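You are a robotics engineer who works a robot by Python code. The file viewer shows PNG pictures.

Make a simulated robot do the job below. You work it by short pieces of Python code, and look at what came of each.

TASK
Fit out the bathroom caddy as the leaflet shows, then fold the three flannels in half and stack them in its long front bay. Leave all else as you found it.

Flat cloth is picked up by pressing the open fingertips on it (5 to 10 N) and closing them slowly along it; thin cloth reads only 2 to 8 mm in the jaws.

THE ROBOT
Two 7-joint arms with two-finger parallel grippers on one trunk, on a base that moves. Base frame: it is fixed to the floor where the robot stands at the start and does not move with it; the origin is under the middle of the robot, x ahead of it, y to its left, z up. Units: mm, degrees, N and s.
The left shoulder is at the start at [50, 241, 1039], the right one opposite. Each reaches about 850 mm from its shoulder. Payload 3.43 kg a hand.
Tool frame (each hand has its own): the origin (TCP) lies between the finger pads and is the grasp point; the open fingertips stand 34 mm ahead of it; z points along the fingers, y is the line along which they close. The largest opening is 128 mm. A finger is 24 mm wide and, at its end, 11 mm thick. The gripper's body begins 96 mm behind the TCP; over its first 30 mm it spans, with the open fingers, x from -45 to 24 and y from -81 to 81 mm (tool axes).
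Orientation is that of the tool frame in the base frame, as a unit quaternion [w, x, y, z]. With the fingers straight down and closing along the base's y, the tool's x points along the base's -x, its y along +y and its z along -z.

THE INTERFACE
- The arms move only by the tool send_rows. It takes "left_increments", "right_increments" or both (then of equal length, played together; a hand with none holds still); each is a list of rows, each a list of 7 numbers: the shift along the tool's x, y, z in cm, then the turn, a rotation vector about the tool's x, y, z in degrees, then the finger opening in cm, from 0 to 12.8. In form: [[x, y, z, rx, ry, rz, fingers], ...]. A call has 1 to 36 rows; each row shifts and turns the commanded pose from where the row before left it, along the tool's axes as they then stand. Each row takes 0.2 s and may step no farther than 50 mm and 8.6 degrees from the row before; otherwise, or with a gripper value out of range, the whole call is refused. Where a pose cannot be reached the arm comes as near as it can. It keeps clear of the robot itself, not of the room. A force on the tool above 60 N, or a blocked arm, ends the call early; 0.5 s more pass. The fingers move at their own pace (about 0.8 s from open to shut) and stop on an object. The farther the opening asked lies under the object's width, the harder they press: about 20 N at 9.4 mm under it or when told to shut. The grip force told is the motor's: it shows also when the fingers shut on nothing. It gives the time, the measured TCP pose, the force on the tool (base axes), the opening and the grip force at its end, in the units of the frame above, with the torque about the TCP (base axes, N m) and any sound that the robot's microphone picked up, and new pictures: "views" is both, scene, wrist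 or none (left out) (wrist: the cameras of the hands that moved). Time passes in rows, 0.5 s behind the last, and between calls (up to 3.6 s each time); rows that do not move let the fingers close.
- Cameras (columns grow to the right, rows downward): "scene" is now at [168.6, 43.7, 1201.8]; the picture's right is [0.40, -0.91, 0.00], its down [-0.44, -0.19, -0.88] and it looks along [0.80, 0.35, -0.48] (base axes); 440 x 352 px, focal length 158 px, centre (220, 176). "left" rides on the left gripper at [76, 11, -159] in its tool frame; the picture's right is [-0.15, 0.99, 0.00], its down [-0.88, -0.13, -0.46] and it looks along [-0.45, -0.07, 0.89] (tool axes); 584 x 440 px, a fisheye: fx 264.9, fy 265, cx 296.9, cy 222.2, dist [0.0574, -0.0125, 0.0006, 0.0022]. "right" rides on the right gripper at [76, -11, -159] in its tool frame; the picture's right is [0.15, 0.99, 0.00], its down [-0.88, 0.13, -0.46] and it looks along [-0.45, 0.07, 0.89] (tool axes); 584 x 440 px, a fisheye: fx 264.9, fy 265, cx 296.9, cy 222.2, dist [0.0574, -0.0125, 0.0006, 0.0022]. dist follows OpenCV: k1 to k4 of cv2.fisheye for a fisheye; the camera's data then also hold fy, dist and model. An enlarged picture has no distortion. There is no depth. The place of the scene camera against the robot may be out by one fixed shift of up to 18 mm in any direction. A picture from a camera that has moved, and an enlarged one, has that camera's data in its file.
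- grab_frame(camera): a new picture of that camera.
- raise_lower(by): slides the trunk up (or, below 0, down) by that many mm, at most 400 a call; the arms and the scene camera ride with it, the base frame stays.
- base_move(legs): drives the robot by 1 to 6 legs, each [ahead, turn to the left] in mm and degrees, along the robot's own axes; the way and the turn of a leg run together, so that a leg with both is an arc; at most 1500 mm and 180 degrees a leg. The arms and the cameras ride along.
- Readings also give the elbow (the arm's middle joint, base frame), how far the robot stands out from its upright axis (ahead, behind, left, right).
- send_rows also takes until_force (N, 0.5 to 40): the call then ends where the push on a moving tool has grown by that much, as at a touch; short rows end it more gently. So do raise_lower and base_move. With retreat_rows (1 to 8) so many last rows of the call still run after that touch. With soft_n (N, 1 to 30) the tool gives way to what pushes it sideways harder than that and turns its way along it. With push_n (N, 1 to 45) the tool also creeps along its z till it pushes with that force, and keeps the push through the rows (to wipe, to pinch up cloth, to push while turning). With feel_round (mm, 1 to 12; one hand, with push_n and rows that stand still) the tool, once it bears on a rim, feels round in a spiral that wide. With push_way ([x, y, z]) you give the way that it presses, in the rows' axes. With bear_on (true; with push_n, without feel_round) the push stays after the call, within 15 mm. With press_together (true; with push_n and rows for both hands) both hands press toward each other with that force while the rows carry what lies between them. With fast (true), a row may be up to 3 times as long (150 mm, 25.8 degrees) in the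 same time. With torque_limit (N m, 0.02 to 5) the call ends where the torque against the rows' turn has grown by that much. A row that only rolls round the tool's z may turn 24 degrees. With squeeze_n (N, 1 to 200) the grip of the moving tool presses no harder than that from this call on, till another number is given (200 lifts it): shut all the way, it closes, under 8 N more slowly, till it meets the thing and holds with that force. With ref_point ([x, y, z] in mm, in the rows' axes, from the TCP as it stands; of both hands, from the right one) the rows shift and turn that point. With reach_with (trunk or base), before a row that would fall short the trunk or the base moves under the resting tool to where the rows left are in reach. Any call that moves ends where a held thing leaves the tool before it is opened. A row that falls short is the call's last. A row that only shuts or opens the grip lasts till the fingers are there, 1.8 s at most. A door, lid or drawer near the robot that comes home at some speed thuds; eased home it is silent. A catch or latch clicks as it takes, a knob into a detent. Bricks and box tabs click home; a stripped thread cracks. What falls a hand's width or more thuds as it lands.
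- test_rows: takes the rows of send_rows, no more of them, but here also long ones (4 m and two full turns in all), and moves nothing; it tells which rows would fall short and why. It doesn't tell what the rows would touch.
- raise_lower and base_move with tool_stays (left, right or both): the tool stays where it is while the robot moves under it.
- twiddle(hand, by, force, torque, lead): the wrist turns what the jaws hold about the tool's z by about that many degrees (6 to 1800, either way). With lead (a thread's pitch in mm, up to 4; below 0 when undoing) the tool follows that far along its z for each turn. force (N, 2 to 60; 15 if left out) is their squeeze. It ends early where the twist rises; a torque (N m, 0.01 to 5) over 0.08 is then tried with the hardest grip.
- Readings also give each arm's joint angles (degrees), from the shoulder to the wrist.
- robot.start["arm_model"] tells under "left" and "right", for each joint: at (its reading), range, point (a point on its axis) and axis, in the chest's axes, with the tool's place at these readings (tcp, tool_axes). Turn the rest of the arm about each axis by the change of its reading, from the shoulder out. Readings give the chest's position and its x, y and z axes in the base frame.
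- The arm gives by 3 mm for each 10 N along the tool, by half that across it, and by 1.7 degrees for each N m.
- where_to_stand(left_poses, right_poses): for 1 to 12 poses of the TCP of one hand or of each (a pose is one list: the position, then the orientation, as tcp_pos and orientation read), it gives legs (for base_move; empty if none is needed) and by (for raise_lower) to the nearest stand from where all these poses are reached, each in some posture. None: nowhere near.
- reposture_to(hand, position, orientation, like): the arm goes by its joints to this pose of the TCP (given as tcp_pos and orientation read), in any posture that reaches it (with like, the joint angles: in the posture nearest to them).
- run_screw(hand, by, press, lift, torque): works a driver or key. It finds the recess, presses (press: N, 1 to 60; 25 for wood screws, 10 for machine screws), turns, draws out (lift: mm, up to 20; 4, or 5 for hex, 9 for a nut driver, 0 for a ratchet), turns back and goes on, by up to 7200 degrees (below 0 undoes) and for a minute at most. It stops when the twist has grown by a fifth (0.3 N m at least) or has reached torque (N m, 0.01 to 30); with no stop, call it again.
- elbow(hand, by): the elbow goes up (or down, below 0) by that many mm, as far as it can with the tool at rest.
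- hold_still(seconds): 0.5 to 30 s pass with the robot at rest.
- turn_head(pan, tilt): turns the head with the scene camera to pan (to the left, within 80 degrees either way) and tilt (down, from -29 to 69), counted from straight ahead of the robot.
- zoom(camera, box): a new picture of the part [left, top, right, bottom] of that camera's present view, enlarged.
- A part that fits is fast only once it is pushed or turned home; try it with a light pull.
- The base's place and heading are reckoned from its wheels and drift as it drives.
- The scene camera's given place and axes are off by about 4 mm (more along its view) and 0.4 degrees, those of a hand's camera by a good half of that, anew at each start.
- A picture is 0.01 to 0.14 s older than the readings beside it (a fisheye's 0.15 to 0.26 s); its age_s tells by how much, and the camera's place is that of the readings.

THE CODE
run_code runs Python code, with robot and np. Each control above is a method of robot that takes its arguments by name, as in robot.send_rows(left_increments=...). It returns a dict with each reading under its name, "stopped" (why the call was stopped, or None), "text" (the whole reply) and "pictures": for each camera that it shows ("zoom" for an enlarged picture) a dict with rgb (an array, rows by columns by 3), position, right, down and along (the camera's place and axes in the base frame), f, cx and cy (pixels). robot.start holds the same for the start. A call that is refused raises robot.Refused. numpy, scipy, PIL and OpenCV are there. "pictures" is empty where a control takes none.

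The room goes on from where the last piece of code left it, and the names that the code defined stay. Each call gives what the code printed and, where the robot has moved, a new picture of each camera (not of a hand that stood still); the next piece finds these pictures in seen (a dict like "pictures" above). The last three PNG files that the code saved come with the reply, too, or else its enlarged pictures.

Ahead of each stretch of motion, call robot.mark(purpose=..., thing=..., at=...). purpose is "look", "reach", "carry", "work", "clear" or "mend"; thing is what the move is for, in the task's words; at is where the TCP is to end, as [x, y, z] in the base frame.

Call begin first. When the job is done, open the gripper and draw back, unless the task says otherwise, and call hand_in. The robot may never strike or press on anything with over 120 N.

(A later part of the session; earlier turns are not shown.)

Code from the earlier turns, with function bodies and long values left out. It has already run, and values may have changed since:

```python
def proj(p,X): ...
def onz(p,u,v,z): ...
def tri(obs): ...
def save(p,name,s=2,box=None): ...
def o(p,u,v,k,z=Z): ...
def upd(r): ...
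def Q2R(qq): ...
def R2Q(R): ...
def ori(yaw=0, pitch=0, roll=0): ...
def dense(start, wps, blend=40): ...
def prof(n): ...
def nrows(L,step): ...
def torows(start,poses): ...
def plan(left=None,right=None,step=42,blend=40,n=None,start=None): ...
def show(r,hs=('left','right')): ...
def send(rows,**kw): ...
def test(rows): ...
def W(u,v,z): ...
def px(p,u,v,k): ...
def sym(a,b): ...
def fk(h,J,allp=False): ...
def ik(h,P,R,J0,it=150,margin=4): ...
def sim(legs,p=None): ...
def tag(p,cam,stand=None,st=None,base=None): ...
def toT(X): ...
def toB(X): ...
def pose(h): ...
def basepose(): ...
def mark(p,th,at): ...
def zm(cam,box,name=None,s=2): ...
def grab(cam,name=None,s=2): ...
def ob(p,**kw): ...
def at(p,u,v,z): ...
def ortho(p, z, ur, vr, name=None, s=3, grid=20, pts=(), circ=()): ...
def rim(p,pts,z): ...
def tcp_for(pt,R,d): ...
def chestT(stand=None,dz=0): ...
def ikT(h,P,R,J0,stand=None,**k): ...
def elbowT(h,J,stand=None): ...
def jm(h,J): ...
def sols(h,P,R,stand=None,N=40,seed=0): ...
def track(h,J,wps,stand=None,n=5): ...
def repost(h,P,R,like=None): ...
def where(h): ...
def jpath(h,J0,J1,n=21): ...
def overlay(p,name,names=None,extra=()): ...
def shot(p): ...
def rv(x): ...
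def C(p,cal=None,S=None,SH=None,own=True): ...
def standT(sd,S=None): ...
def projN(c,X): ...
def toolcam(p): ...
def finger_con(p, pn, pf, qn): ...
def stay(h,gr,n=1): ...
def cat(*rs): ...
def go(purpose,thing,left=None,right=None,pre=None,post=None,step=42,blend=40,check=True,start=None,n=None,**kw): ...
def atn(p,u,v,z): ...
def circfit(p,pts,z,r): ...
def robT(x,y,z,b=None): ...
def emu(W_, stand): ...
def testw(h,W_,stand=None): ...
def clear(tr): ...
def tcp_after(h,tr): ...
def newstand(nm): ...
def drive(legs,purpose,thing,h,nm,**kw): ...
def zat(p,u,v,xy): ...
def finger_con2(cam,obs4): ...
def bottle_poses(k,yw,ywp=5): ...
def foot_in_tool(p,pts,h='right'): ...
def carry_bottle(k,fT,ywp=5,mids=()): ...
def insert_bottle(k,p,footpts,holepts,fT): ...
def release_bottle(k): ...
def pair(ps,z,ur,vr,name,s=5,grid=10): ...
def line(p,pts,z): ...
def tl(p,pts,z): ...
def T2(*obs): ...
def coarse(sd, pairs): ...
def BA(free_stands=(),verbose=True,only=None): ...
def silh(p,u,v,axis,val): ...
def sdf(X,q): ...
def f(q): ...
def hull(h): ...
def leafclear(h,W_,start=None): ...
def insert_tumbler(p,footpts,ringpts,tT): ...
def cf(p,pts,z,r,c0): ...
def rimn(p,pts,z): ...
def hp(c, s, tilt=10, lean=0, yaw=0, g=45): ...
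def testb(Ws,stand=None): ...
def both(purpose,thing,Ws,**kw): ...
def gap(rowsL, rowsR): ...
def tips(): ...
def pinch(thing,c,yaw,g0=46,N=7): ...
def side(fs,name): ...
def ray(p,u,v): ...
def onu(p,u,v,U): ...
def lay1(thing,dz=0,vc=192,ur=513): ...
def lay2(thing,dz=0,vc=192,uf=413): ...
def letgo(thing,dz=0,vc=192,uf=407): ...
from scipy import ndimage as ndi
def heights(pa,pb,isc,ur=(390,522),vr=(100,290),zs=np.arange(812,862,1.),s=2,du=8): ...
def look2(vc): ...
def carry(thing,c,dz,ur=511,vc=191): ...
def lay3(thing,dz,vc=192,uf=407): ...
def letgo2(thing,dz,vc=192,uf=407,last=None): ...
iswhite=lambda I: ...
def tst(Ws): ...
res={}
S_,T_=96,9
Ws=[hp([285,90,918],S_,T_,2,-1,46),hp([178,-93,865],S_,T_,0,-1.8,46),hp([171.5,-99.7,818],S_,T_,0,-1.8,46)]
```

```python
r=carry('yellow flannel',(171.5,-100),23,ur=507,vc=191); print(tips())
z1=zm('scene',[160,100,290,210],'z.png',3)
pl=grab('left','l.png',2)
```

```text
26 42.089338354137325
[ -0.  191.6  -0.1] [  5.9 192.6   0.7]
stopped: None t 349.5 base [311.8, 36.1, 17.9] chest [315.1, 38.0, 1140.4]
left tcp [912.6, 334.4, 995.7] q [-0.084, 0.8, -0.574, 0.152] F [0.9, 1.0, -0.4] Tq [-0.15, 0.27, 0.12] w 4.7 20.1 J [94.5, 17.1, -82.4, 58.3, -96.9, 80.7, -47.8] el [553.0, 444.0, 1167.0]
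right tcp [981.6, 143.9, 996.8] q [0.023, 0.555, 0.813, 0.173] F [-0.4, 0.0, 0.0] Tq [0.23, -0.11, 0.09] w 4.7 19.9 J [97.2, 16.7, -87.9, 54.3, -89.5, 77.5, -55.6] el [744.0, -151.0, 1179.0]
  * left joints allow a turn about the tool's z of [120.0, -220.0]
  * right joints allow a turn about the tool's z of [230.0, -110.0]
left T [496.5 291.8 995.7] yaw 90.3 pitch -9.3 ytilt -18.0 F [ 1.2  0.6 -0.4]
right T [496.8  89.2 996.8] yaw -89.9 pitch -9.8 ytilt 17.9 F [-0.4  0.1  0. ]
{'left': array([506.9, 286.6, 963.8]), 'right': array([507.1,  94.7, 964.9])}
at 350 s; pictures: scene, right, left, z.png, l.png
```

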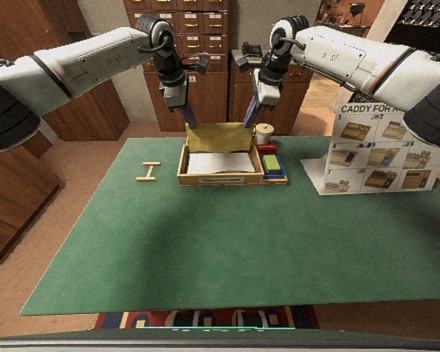

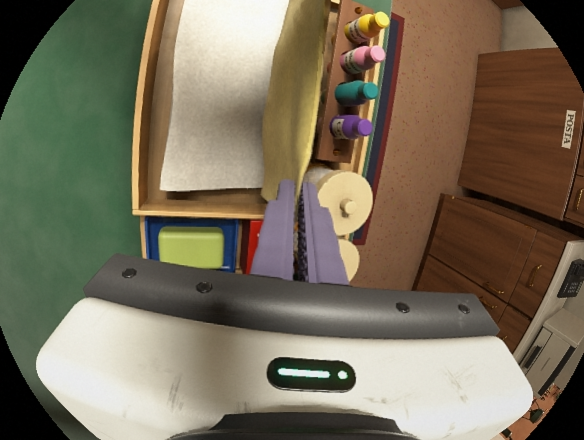

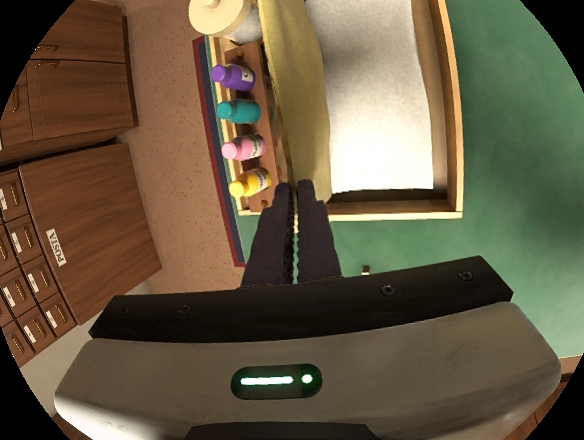

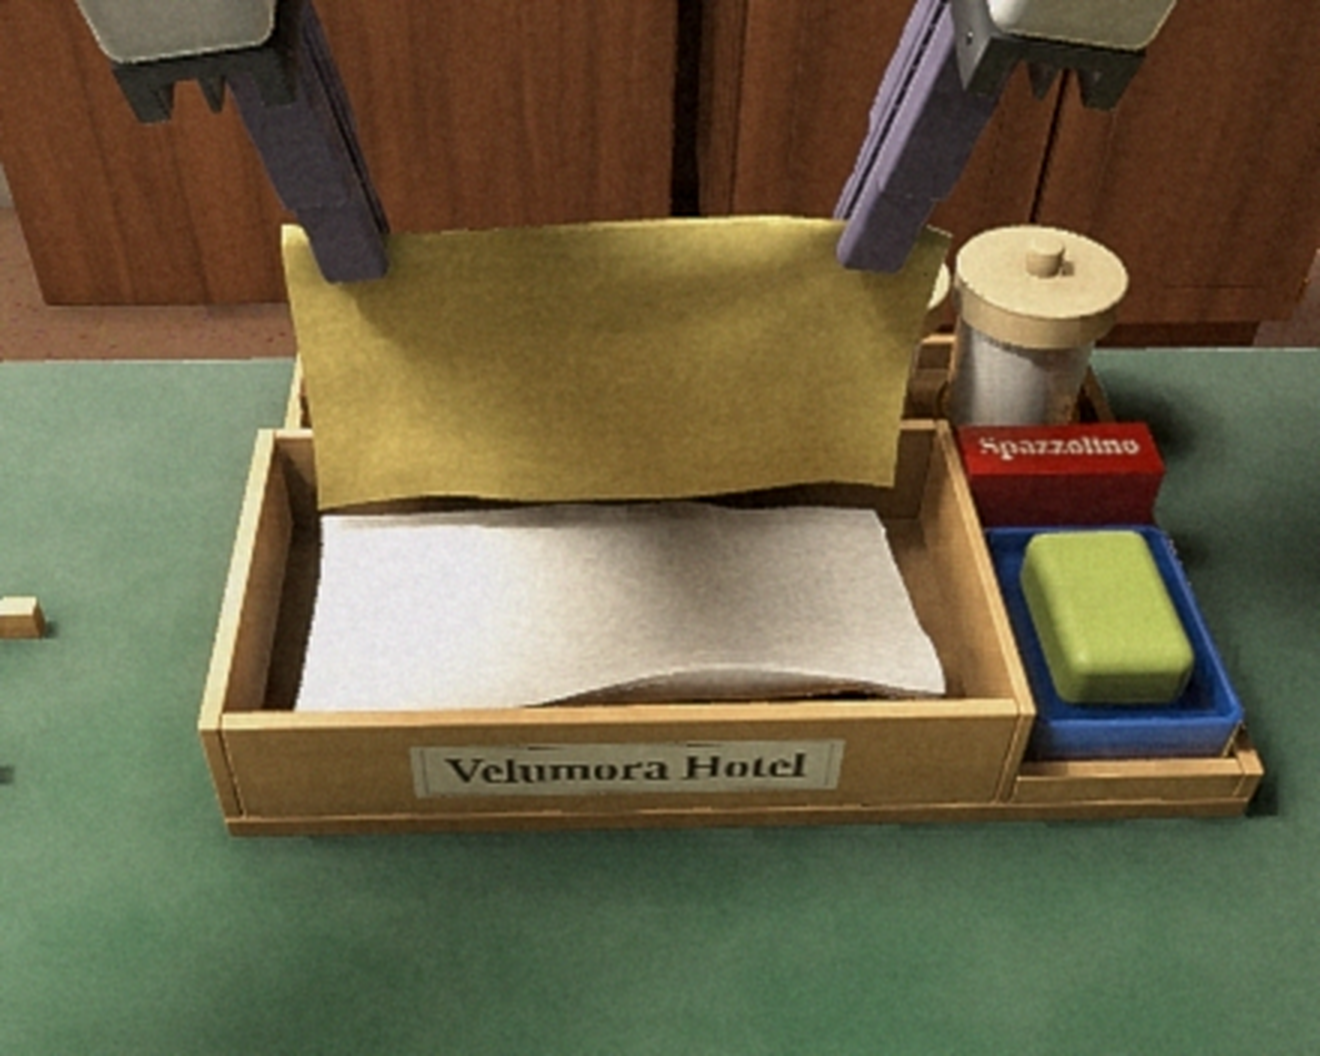

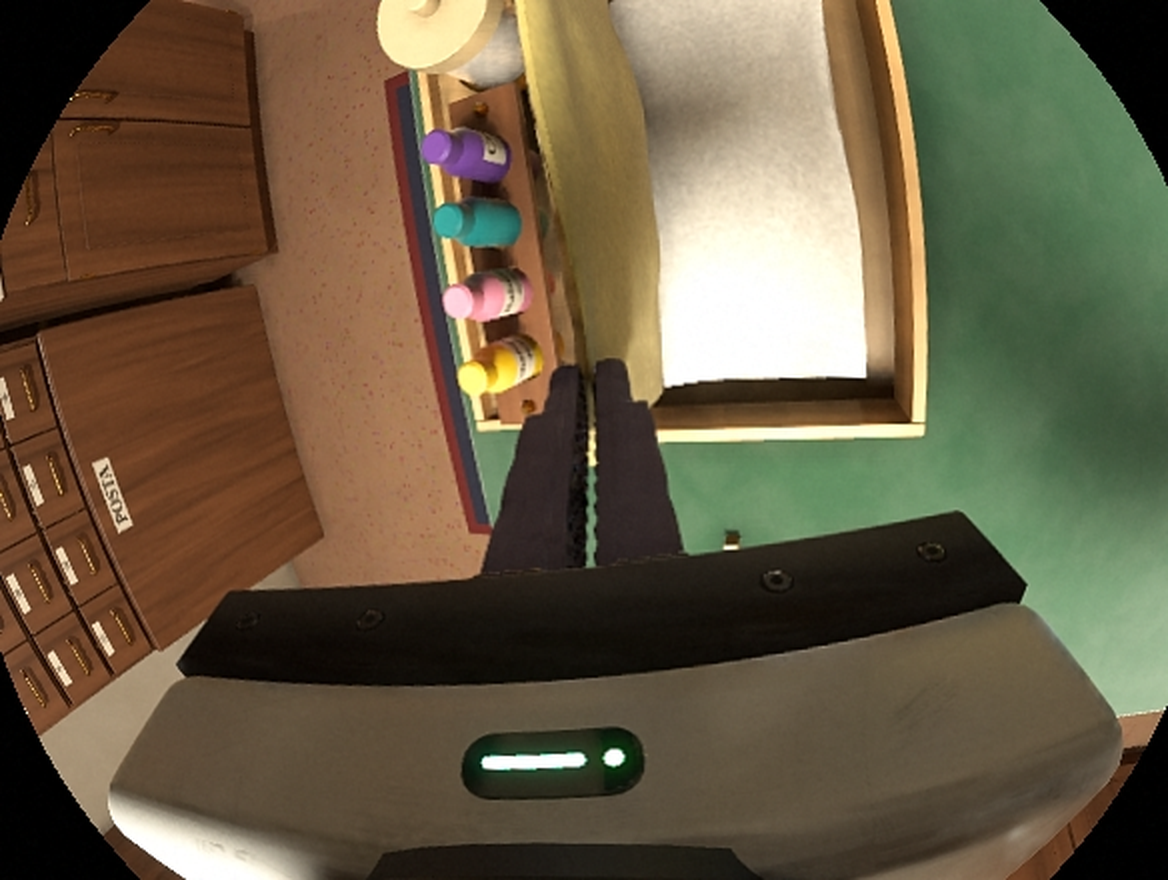

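```python
Ws=[hp([u,192,z],S_,T_,l,0,0) for u,z,l in((501,947,18),(484,928,18),(453,900,17),(424,874,15),(405,857,13))]
r=both('carry','yellow flannel',Ws,step=14,blend=12,views='both'); print(tips())
z1=zm('scene',[160,110,290,210],'z.png',3)
```

```text
stopped: None t 353.2 base [311.8, 36.1, 17.9] chest [315.1, 38.0, 1140.7]
left tcp [818.5, 303.1, 889.6] q [-0.047, 0.804, -0.578, 0.129] F [2.4, -0.7, -0.1] Tq [0.14, 0.43, 0.17] w 4.7 20.2 J [84.6, 29.4, -86.5, 87.1, -101.4, 76.2, -30.9] el [513.0, 496.0, 1115.0]
right tcp [887.8, 111.2, 889.9] q [-0.002, 0.563, 0.815, 0.138] F [-1.5, 0.4, 0.1] Tq [0.47, -0.14, 0.02] w 4.7 19.8 J [90.1, 30.0, -94.5, 84.9, -94.3, 70.4, -36.9] el [744.0, -222.0, 1140.0]
  * left joints allow a turn about the tool's z of [140.0, -230.0]
  * right joints allow a turn about the tool's z of [210.0, -130.0]
left T [397.3 294.2 889.6] yaw 89.8 pitch -9.3 ytilt -13.0 F [ 2.  -1.5 -0.1]
right T [397.5  90.2 889.9] yaw -90.1 pitch -9.6 ytilt 12.9 F [-1.3  0.9  0.1]
{'left': array([404.8, 288.9, 856.9]), 'right': array([405. ,  95.7, 857.2])}
at 353 s; pictures: scene, right, left, z.png
```

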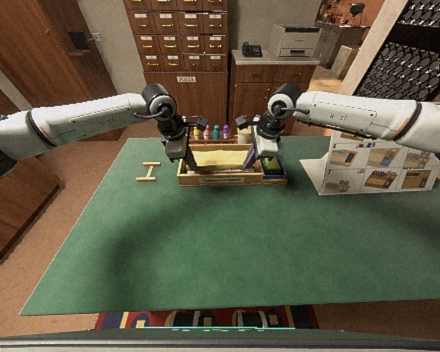

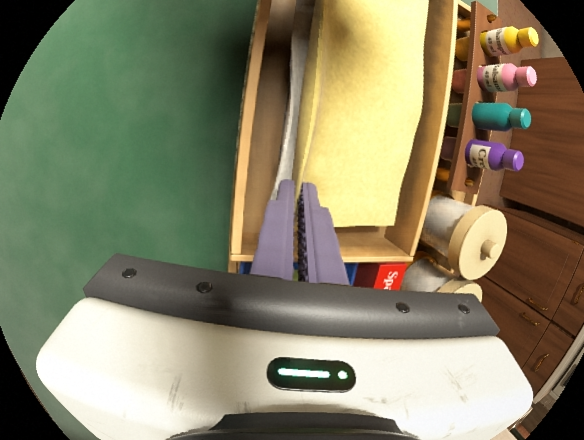

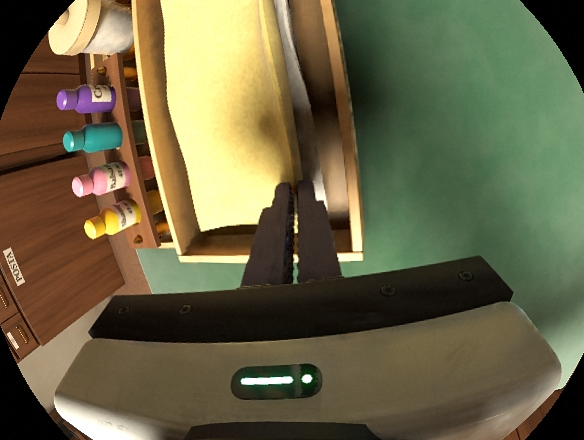

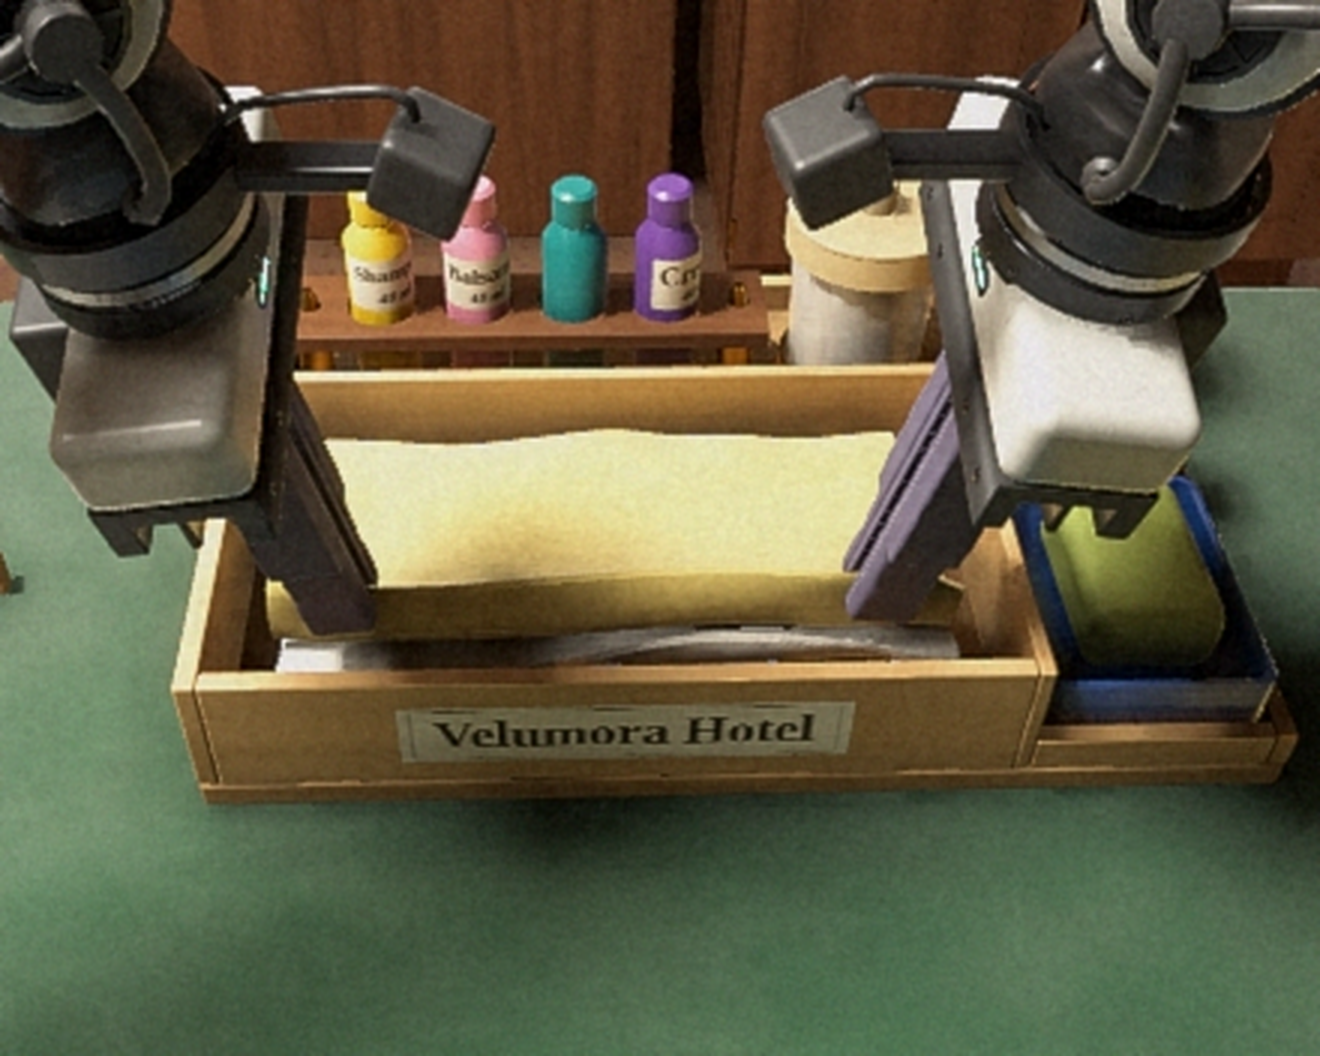

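```python
Ws=[hp([400,192,866],S_,T_,12,0,22),hp([390,192,878],S_,T_,10,0,22),hp([378,192,905],S_,T_,7,0,28),hp([365,192,935],S_,T_,5,0,40)]
st={h:(*pose(h),22) for h in('left','right')}
r=both('clear','yellow flannel',Ws,pre={**stay('left',22,2),**stay('right',22,2)},start=st,step=16,blend=8,views='both'); print(tips())
z1=zm('scene',[160,110,290,210],'z.png',3)
za=zm('left',[130,0,330,210],'l.png',2); zb=zm('right',[270,0,470,210],'r.png',2)
```

```text
stopped: None t 356.1 base [311.8, 36.1, 17.9] chest [315.1, 38.0, 1140.7]
left tcp [785.3, 289.9, 968.7] q [0.008, 0.813, -0.575, 0.089] F [0.8, -0.2, -0.8] Tq [0.04, 0.25, -0.1] w 38.8 0.1 J [91.6, 28.9, -81.4, 87.2, -89.1, 89.2, -30.0] el [516.0, 495.0, 1151.0]
right tcp [854.0, 99.9, 968.6] q [-0.038, 0.571, 0.816, 0.08] F [-0.1, -0.3, -0.7] Tq [0.32, 0.11, -0.11] w 38.4 0.1 J [97.2, 29.8, -89.7, 85.1, -82.9, 84.3, -36.9] el [742.0, -222.0, 1176.0]
  * left joints allow a turn about the tool's z of [140.0, -200.0]
  * right joints allow a turn about the tool's z of [210.0, -130.0]
left T [361.6 293.1 968.7] yaw 90.0 pitch -8.9 ytilt -5.1 F [ 0.7 -0.5 -0.8]
right T [361.9  91.  968.6] yaw -90.2 pitch -8.9 ytilt 5.0 F [-0.2 -0.2 -0.7]
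{'left': array([364.6, 287.8, 935.2]), 'right': array([364.8,  96.3, 935.1])}
at 356 s; pictures: scene, right, left, z.png, l.png, r.png
```

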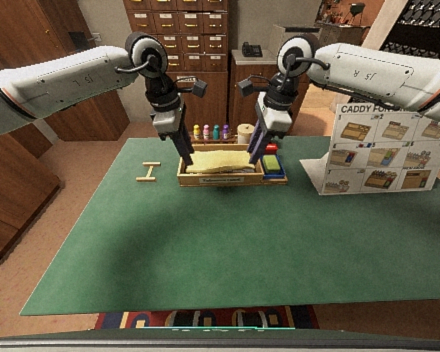

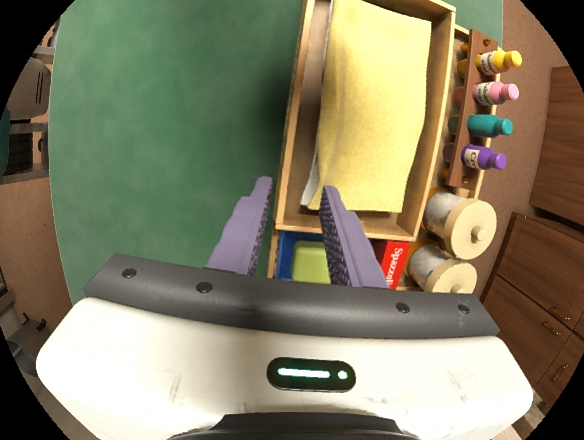

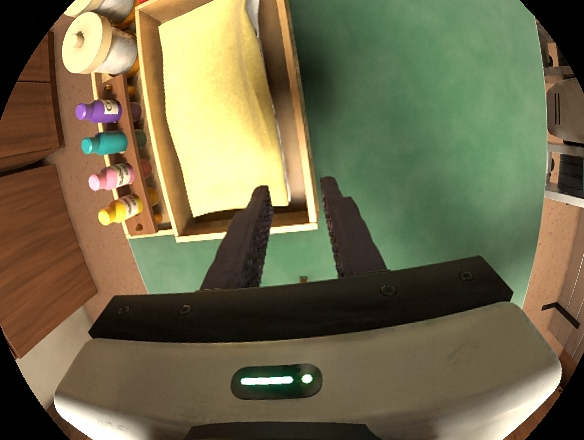

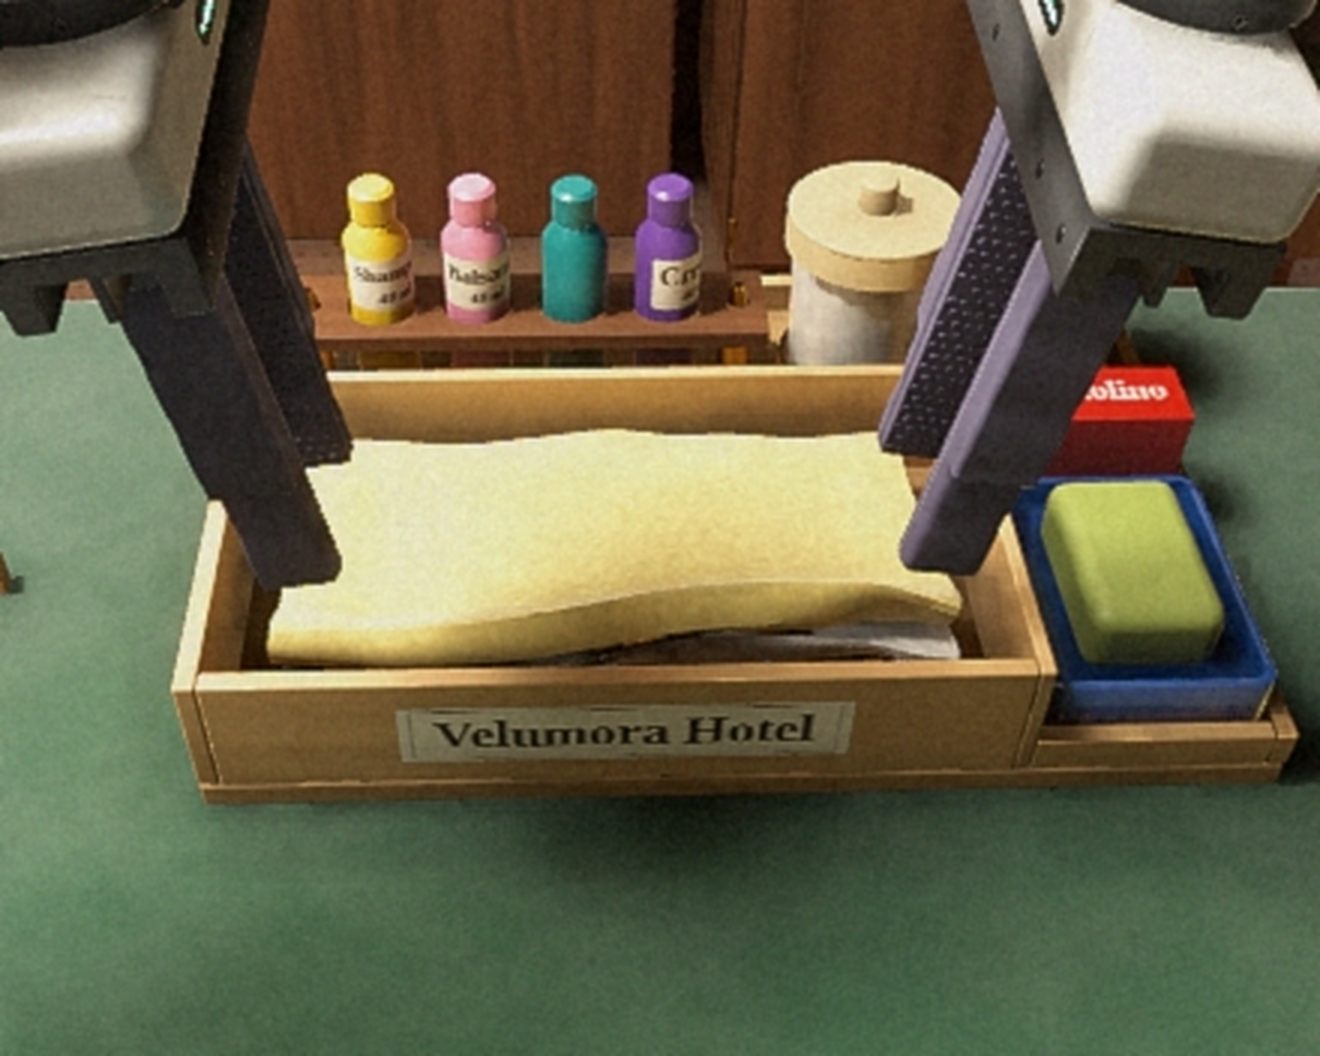

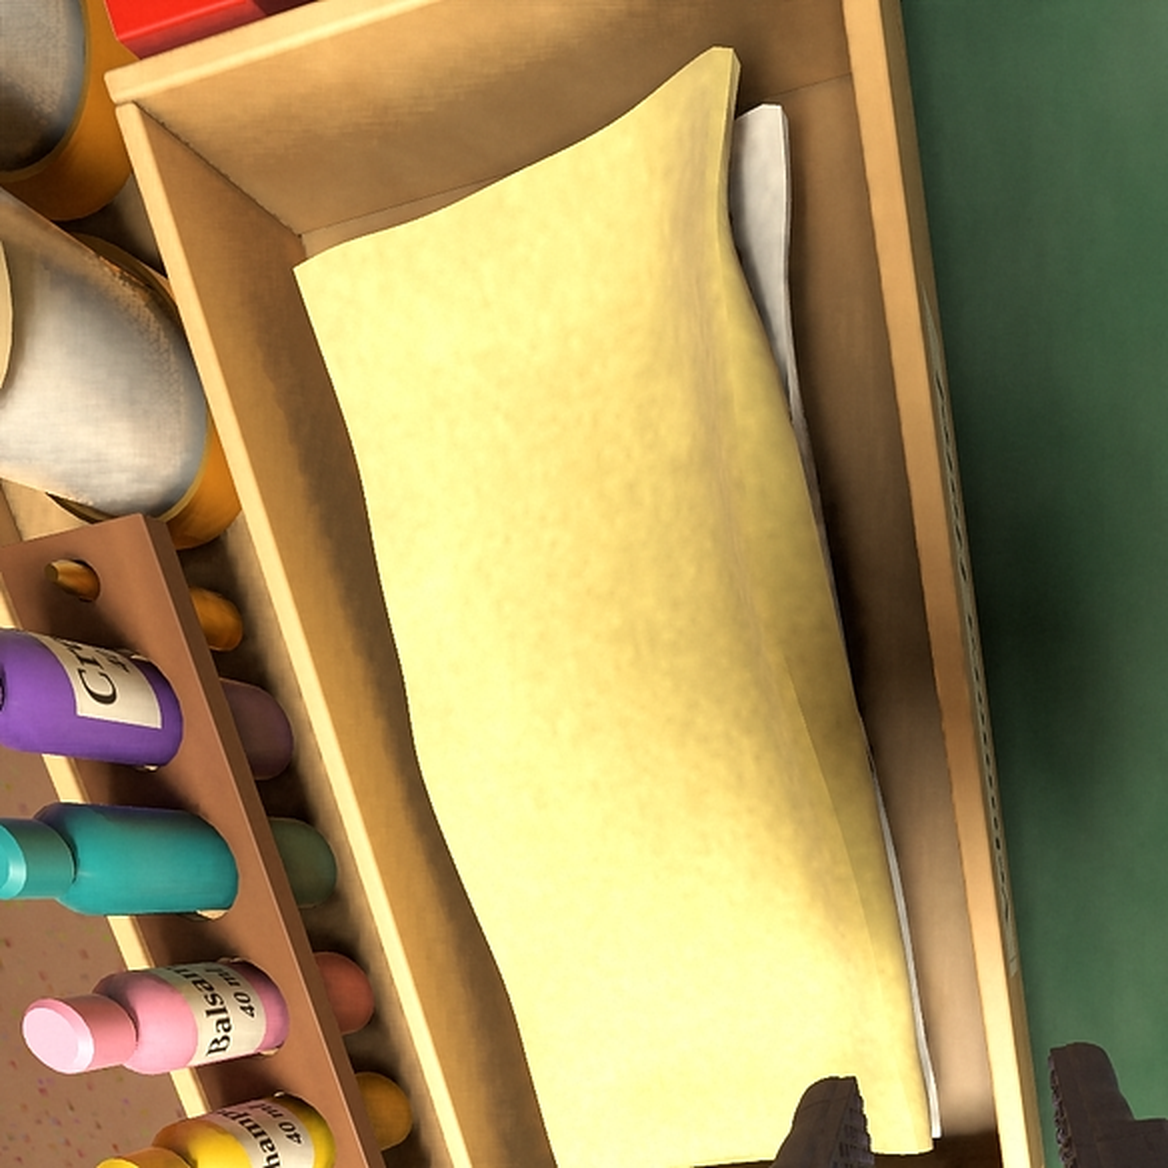

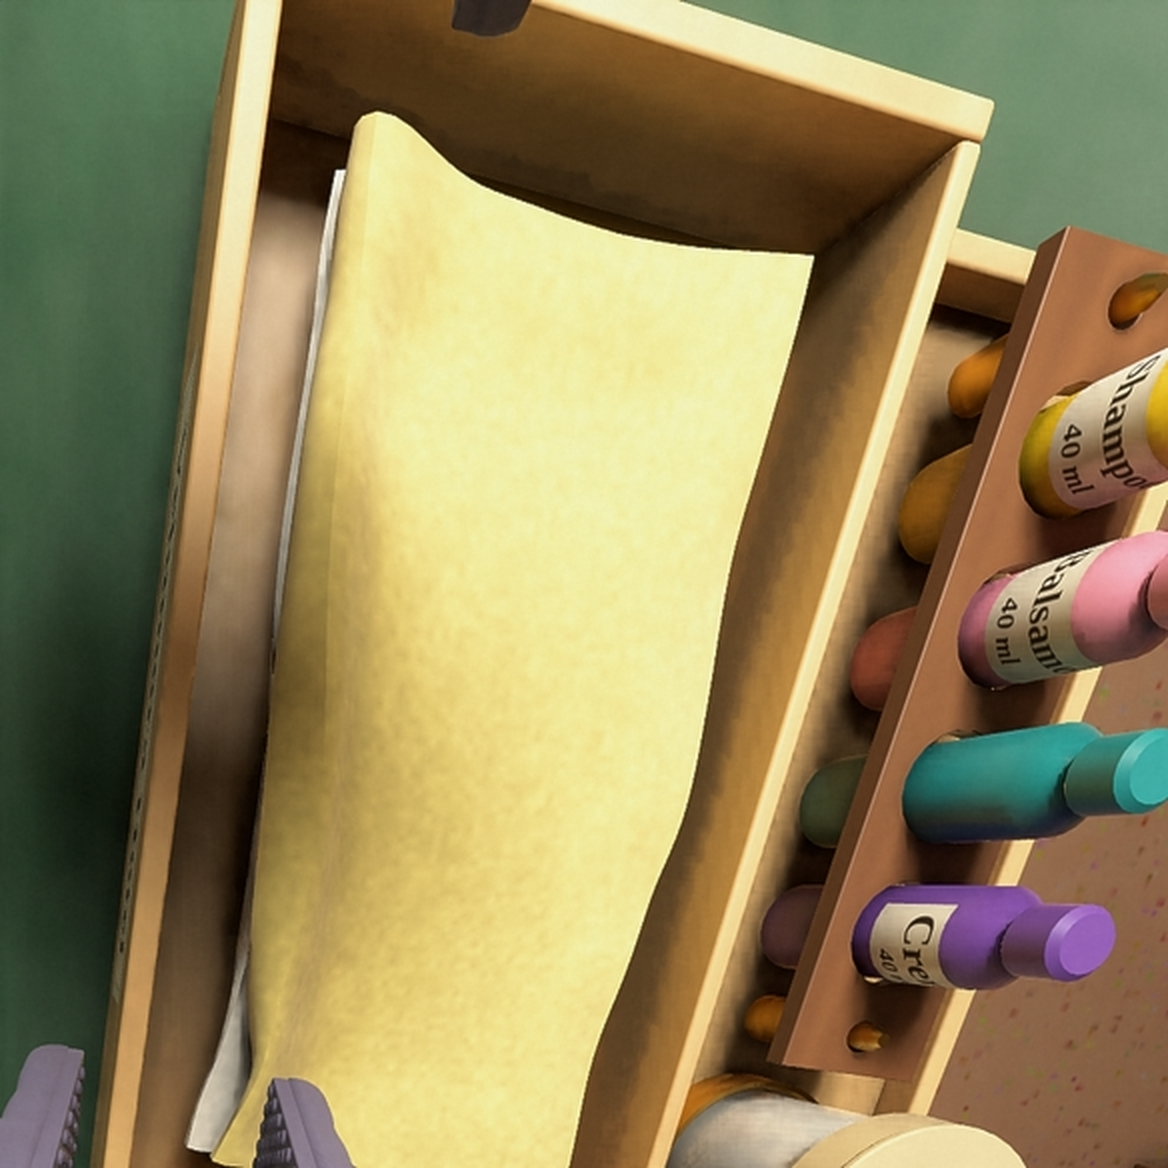

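```python
def hmap(pa,pb,isc,ur=(386,522),vr=(70,320),zs=np.arange(830,880,1.),s=2,du=6,dv=36):
    sc=[]
    for z in zs:
        Is=[np.asarray(ortho(p,z,ur,vr,None,s)).astype(float) for p in(pa,pb)]; X=[]; Ms=[]
        for I in Is:
            m=ndi.binary_erosion(isc(I),iterations=2).astype(float); g=I.mean(2)
            nf=lambda sg:ndi.gaussian_filter(g*m,sg)/(ndi.gaussian_filter(m,sg)+1e-6); X.append(np.clip(nf(.9)-nf(3),-3,3)); Ms.append(m)
        m=Ms[0]*Ms[1]; A,B=X[0]*m,X[1]*m; f=lambda Y:ndi.uniform_filter(Y,(du*s,dv*s))
        sc.append(np.where(f(m)>.5,f(A*B)/np.sqrt(f(A*A)*f(B*B)+1e-9),0))
    sc=np.array(sc); Z=zs[sc.argmax(0)]; M=sc.max(0); js=list(range(dv*s//2,Z.shape[1],dv*s))
    print('v  ',[int(vr[1]-j/s) for j in js])
    for i in range(du*s//2,Z.shape[0],du*s): print(int(ur[1]-i/s),' '.join('%3d(%2d)'%(Z[i,j],M[i,j]*100) if M[i,j]>.45 else '   -   ' for j in js))
isy=lambda I:(I[...,1]>0.86*I[...,0])&(I[...,2]<0.85*I[...,0])&(I.mean(2)>90)
hmap(za,zb,isy)
print(T2((za,738,60),(z1,962,603)),T2((za,294,268),(z1,892,432)))
```

```text
v   [302, 266, 230, 194, 158, 122, 86]
519    -       -       -       -       -       -       -   
513    -       -    843(57) 845(63) 845(54)    -       -   
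507 847(66) 846(53) 845(72) 846(67) 846(72) 846(59) 848(69)
501 849(70) 847(69) 846(66) 847(67) 847(77) 848(67) 850(65)
495 848(78) 849(76) 847(72) 847(71) 848(73) 849(81) 850(64)
489 849(68) 847(76) 848(69) 847(80) 848(67) 848(72) 851(69)
483 847(63) 846(74) 847(72) 847(79) 847(79) 847(78) 849(77)
477 848(73) 846(80) 847(82) 846(75) 847(77) 847(75) 849(65)
471 848(80) 846(74) 846(83) 846(85) 846(77) 846(78) 848(73)
465 847(75) 845(69) 845(74) 845(85) 846(79) 846(81) 848(69)
459 849(70) 845(81) 845(75) 845(78) 845(83) 846(78) 849(58)
453 848(63) 845(81) 845(77) 845(85) 845(84) 846(75) 849(69)
447 848(56) 845(73) 845(76) 845(78) 846(81) 846(81) 849(72)
441 848(78) 845(81) 845(85) 845(82) 846(78) 846(85) 848(73)
435 849(66) 845(77) 845(81) 845(69)    -    847(79) 849(60)
429    -    845(79) 846(86)    -       -    847(75) 848(59)
423    -    846(75) 846(73)    -       -       -       -   
417    -    845(76) 846(66)    -       -       -       -   
411    -    846(76)    -       -       -       -       -   
405    -    850(71)    -       -       -       -       -   
399 857(72) 854(69)    -       -       -       -       -   
393 859(94) 857(76)    -       -       -       -       -   
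387    -    879(67)    -       -       -       -       -   
(array([389.7,  70.1, 865.9]), array([1., 1.])) (array([515.1,  71.6, 843.6]), array([0.6, 0.6]))
at 356 s; pictures: none, as the robot has not moved
```

```python
from scipy.interpolate import interp1d
sA=np.array([(275,628),(400,622),(500,612),(600,597),(700,585),(780,582),(860,582),(905,587),(958,600)],float)
lA=np.array([(730,55),(722,150),(716,250),(722,400),(738,530),(790,690),(840,860),(880,1000),(905,1140)],float)
def curve(P,n=400):
    t=np.linspace(0,1,len(P)); return interp1d(t,P,axis=0)(np.linspace(0,1,n))
LC=curve(lA,200)
for q in sA[1:]:
    best=min((T2((z1,*q),(za,*w)) for w in LC),key=lambda x:x[1].sum()); print(q,best[0],best[1])
sB=np.array([(275,658),(400,662),(500,660),(600,648),(700,633),(780,627),(860,620)],float)
lB=np.array([(732,230),(765,340),(800,460),(830,600),(865,740),(895,920),(928,1140)],float); LC=curve(lB,200)
for q in sB[1:]:
    best=min((T2((z1,*q),(za,*w)) for w in LC),key=lambda x:x[1].sum()); print('front',q,best[0],best[1])
ortho(zb,846,(350,550),(30,350),'o.png',s=3,grid=20)
```

```text
[400. 622.] [394.2 268.5 857.3] [0. 0.]
[500. 612.] [398.5 233.  857.3] [0. 0.]
[600. 597.] [402.5 197.2 860. ] [0.3 0.3]
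[700. 585.] [408.1 160.7 859.7] [0.2 0.2]
[780. 582.] [407.6 131.5 861.2] [0. 0.]
[860. 582.] [401.3 103.9 866.7] [0.1 0.1]
[905. 587.] [396.2  89.  868.7] [0.1 0.1]
[958. 600.] [390.6  70.8 867.3] [0.2 0.2]
front [400. 662.] [389.5 269.5 841.6] [0.1 0.1]
front [500. 660.] [389.4 233.4 841.9] [0.1 0.1]
front [600. 648.] [389.  197.2 847.7] [0.1 0.1]
front [700. 633.] [391.5 161.2 852. ] [0.1 0.1]
front [780. 627.] [393.6 132.1 852.2] [0.1 0.1]
front [860. 620.] [398.5 102.3 850.2] [0.1 0.1]
at 356 s; pictures: o.png
```

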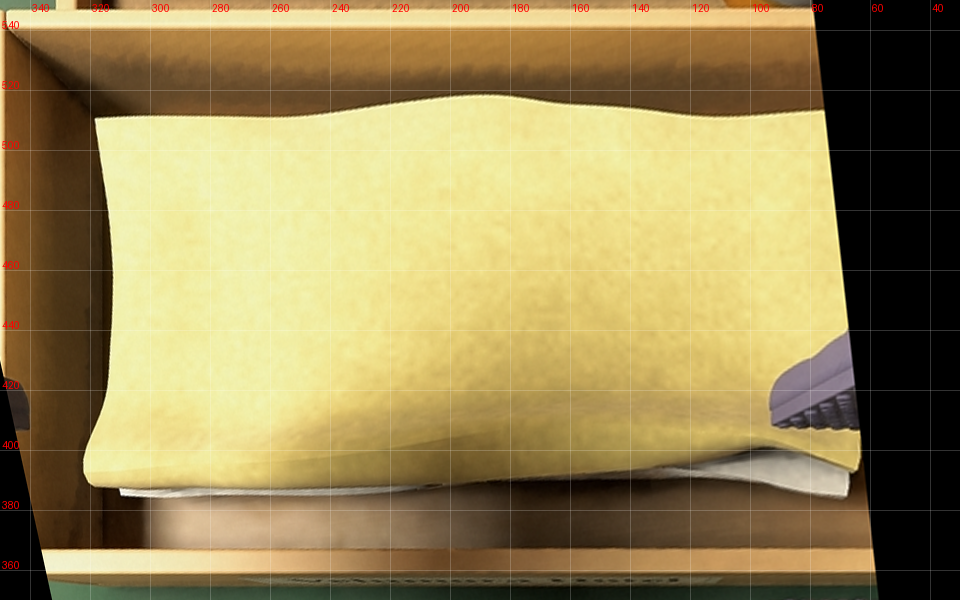

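```python
Rs=ori(0,25); Tp=lambda u,z,R=Rs:(np.array([u,126,z],float)-R.apply([0,0,34]),R,57)
WR=[Tp(415,925,ori(-40,14)),Tp(440,885),Tp(438,866)]
WL=[([300,400,1010],ori(90,-5),46),([190,480,1050],ori(90,0),46)]
rows=plan(left=WL,right=WR); print(len(rows['left_increments']),gap(rows['left_increments'],rows['right_increments']))
print(robot.test_rows(**rows)['text'], testw('right',WR+[Tp(428,854),Tp(400,857),Tp(385,900)]))
if gap(rows['left_increments'],rows['right_increments'])>15:
    mark('reach','yellow flannel',WR[-1][0]); r=send(rows,views='both'); where('right'); where('left'); print(tips())
    z1=zm('scene',[160,110,290,210],'z.png',3)
```

```text
16 44.21982692462075
every row is in reach every row is in reach
stopped: None t 359.7 base [311.8, 36.1, 17.9] chest [315.0, 38.0, 1141.4]
left tcp [560.5, 408.5, 1050.0] q [0.002, 0.817, -0.576, 0.001] F [0.8, -0.7, -1.4] Tq [0.48, 0.15, 0.17] w 44.6 0.1 J [101.8, 64.8, -73.6, 121.6, -70.5, 109.9, -27.2] el [343.0, 587.0, 1177.0]
right tcp [900.1, 153.8, 896.4] q [0.213, -0.17, 0.962, 0.034] F [-2.7, 0.6, -0.1] Tq [-0.08, -0.58, -0.2] w 55.5 0.0 J [95.4, 19.9, -103.2, 85.4, -107.6, 69.0, -111.3] el [746.0, -168.0, 1165.0]
  * left joints allow a turn about the tool's z of [140.0, -200.0]
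  * right joints allow a turn about the tool's z of [310.0, -60.0]
right T [423.5 126.1 896.4] yaw 0.1 pitch 24.9 ytilt -0.4 F [-2.3  1.5 -0.1]
left T [ 190.3  480.8 1050. ] yaw 89.8 pitch -0.2 ytilt 0.1 F [ 0.5 -0.9 -1.4]
{'left': array([ 190.2,  480.7, 1016. ]), 'right': array([437.8, 125.9, 865.6])}
at 360 s; pictures: scene, right, left, z.png
```

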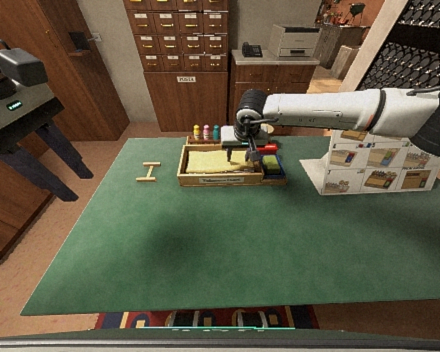

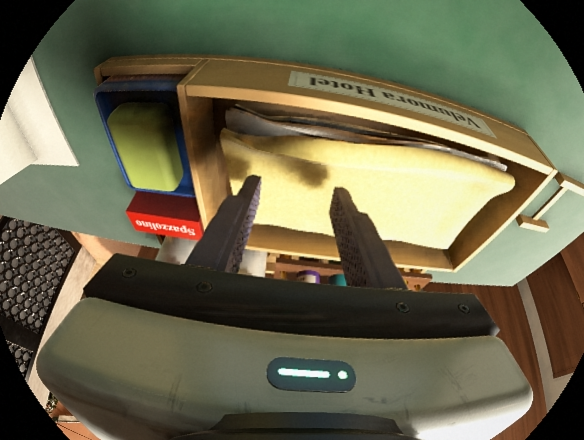

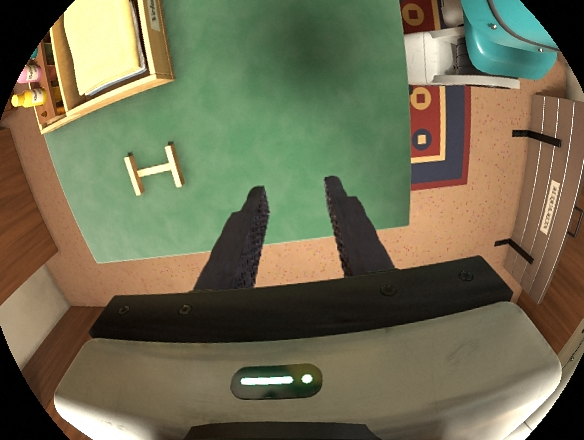

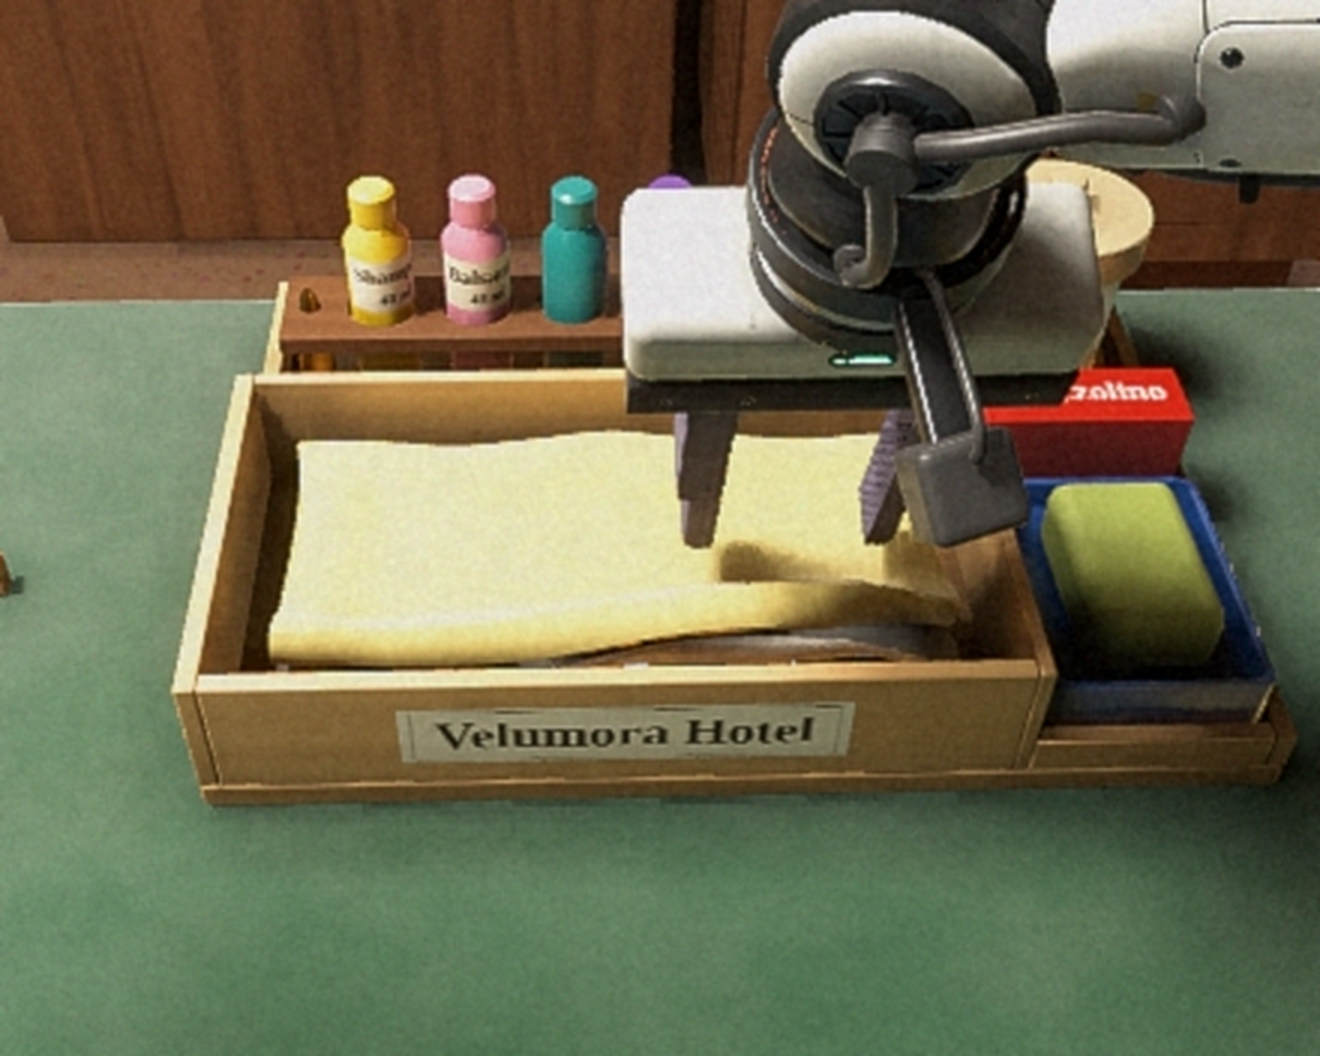

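```python
r=go('work','yellow flannel',right=[Tp(430,855),Tp(412,855),Tp(399,856)],step=8,blend=5,until_force=8,views='both'); print(tips())
z1=zm('scene',[160,110,290,210],'z.png',3)
zb=zm('right',[200,80,420,240],'r.png',2)
```

```text
stopped: None t 362.1 base [311.8, 36.1, 17.9] chest [315.1, 38.0, 1141.3]
right tcp [863.9, 141.3, 887.1] q [0.212, -0.168, 0.962, 0.039] F [0.1, 1.4, -1.3] Tq [-0.02, -0.14, -0.21] w 55.5 0.1 J [95.4, 23.2, -104.1, 95.5, -110.9, 70.0, -103.7] el [746.0, -186.0, 1164.0]
  * right joints allow a turn about the tool's z of [310.0, -70.0]
right T [385.2 126.6 887.1] yaw 0.1 pitch 24.9 ytilt 0.2 F [ 0.6  1.3 -1.3]
{'left': array([ 190.5,  480.5, 1015.9]), 'right': array([399.5, 126.8, 856.3])}
at 362 s; pictures: scene, right, z.png, r.png
```

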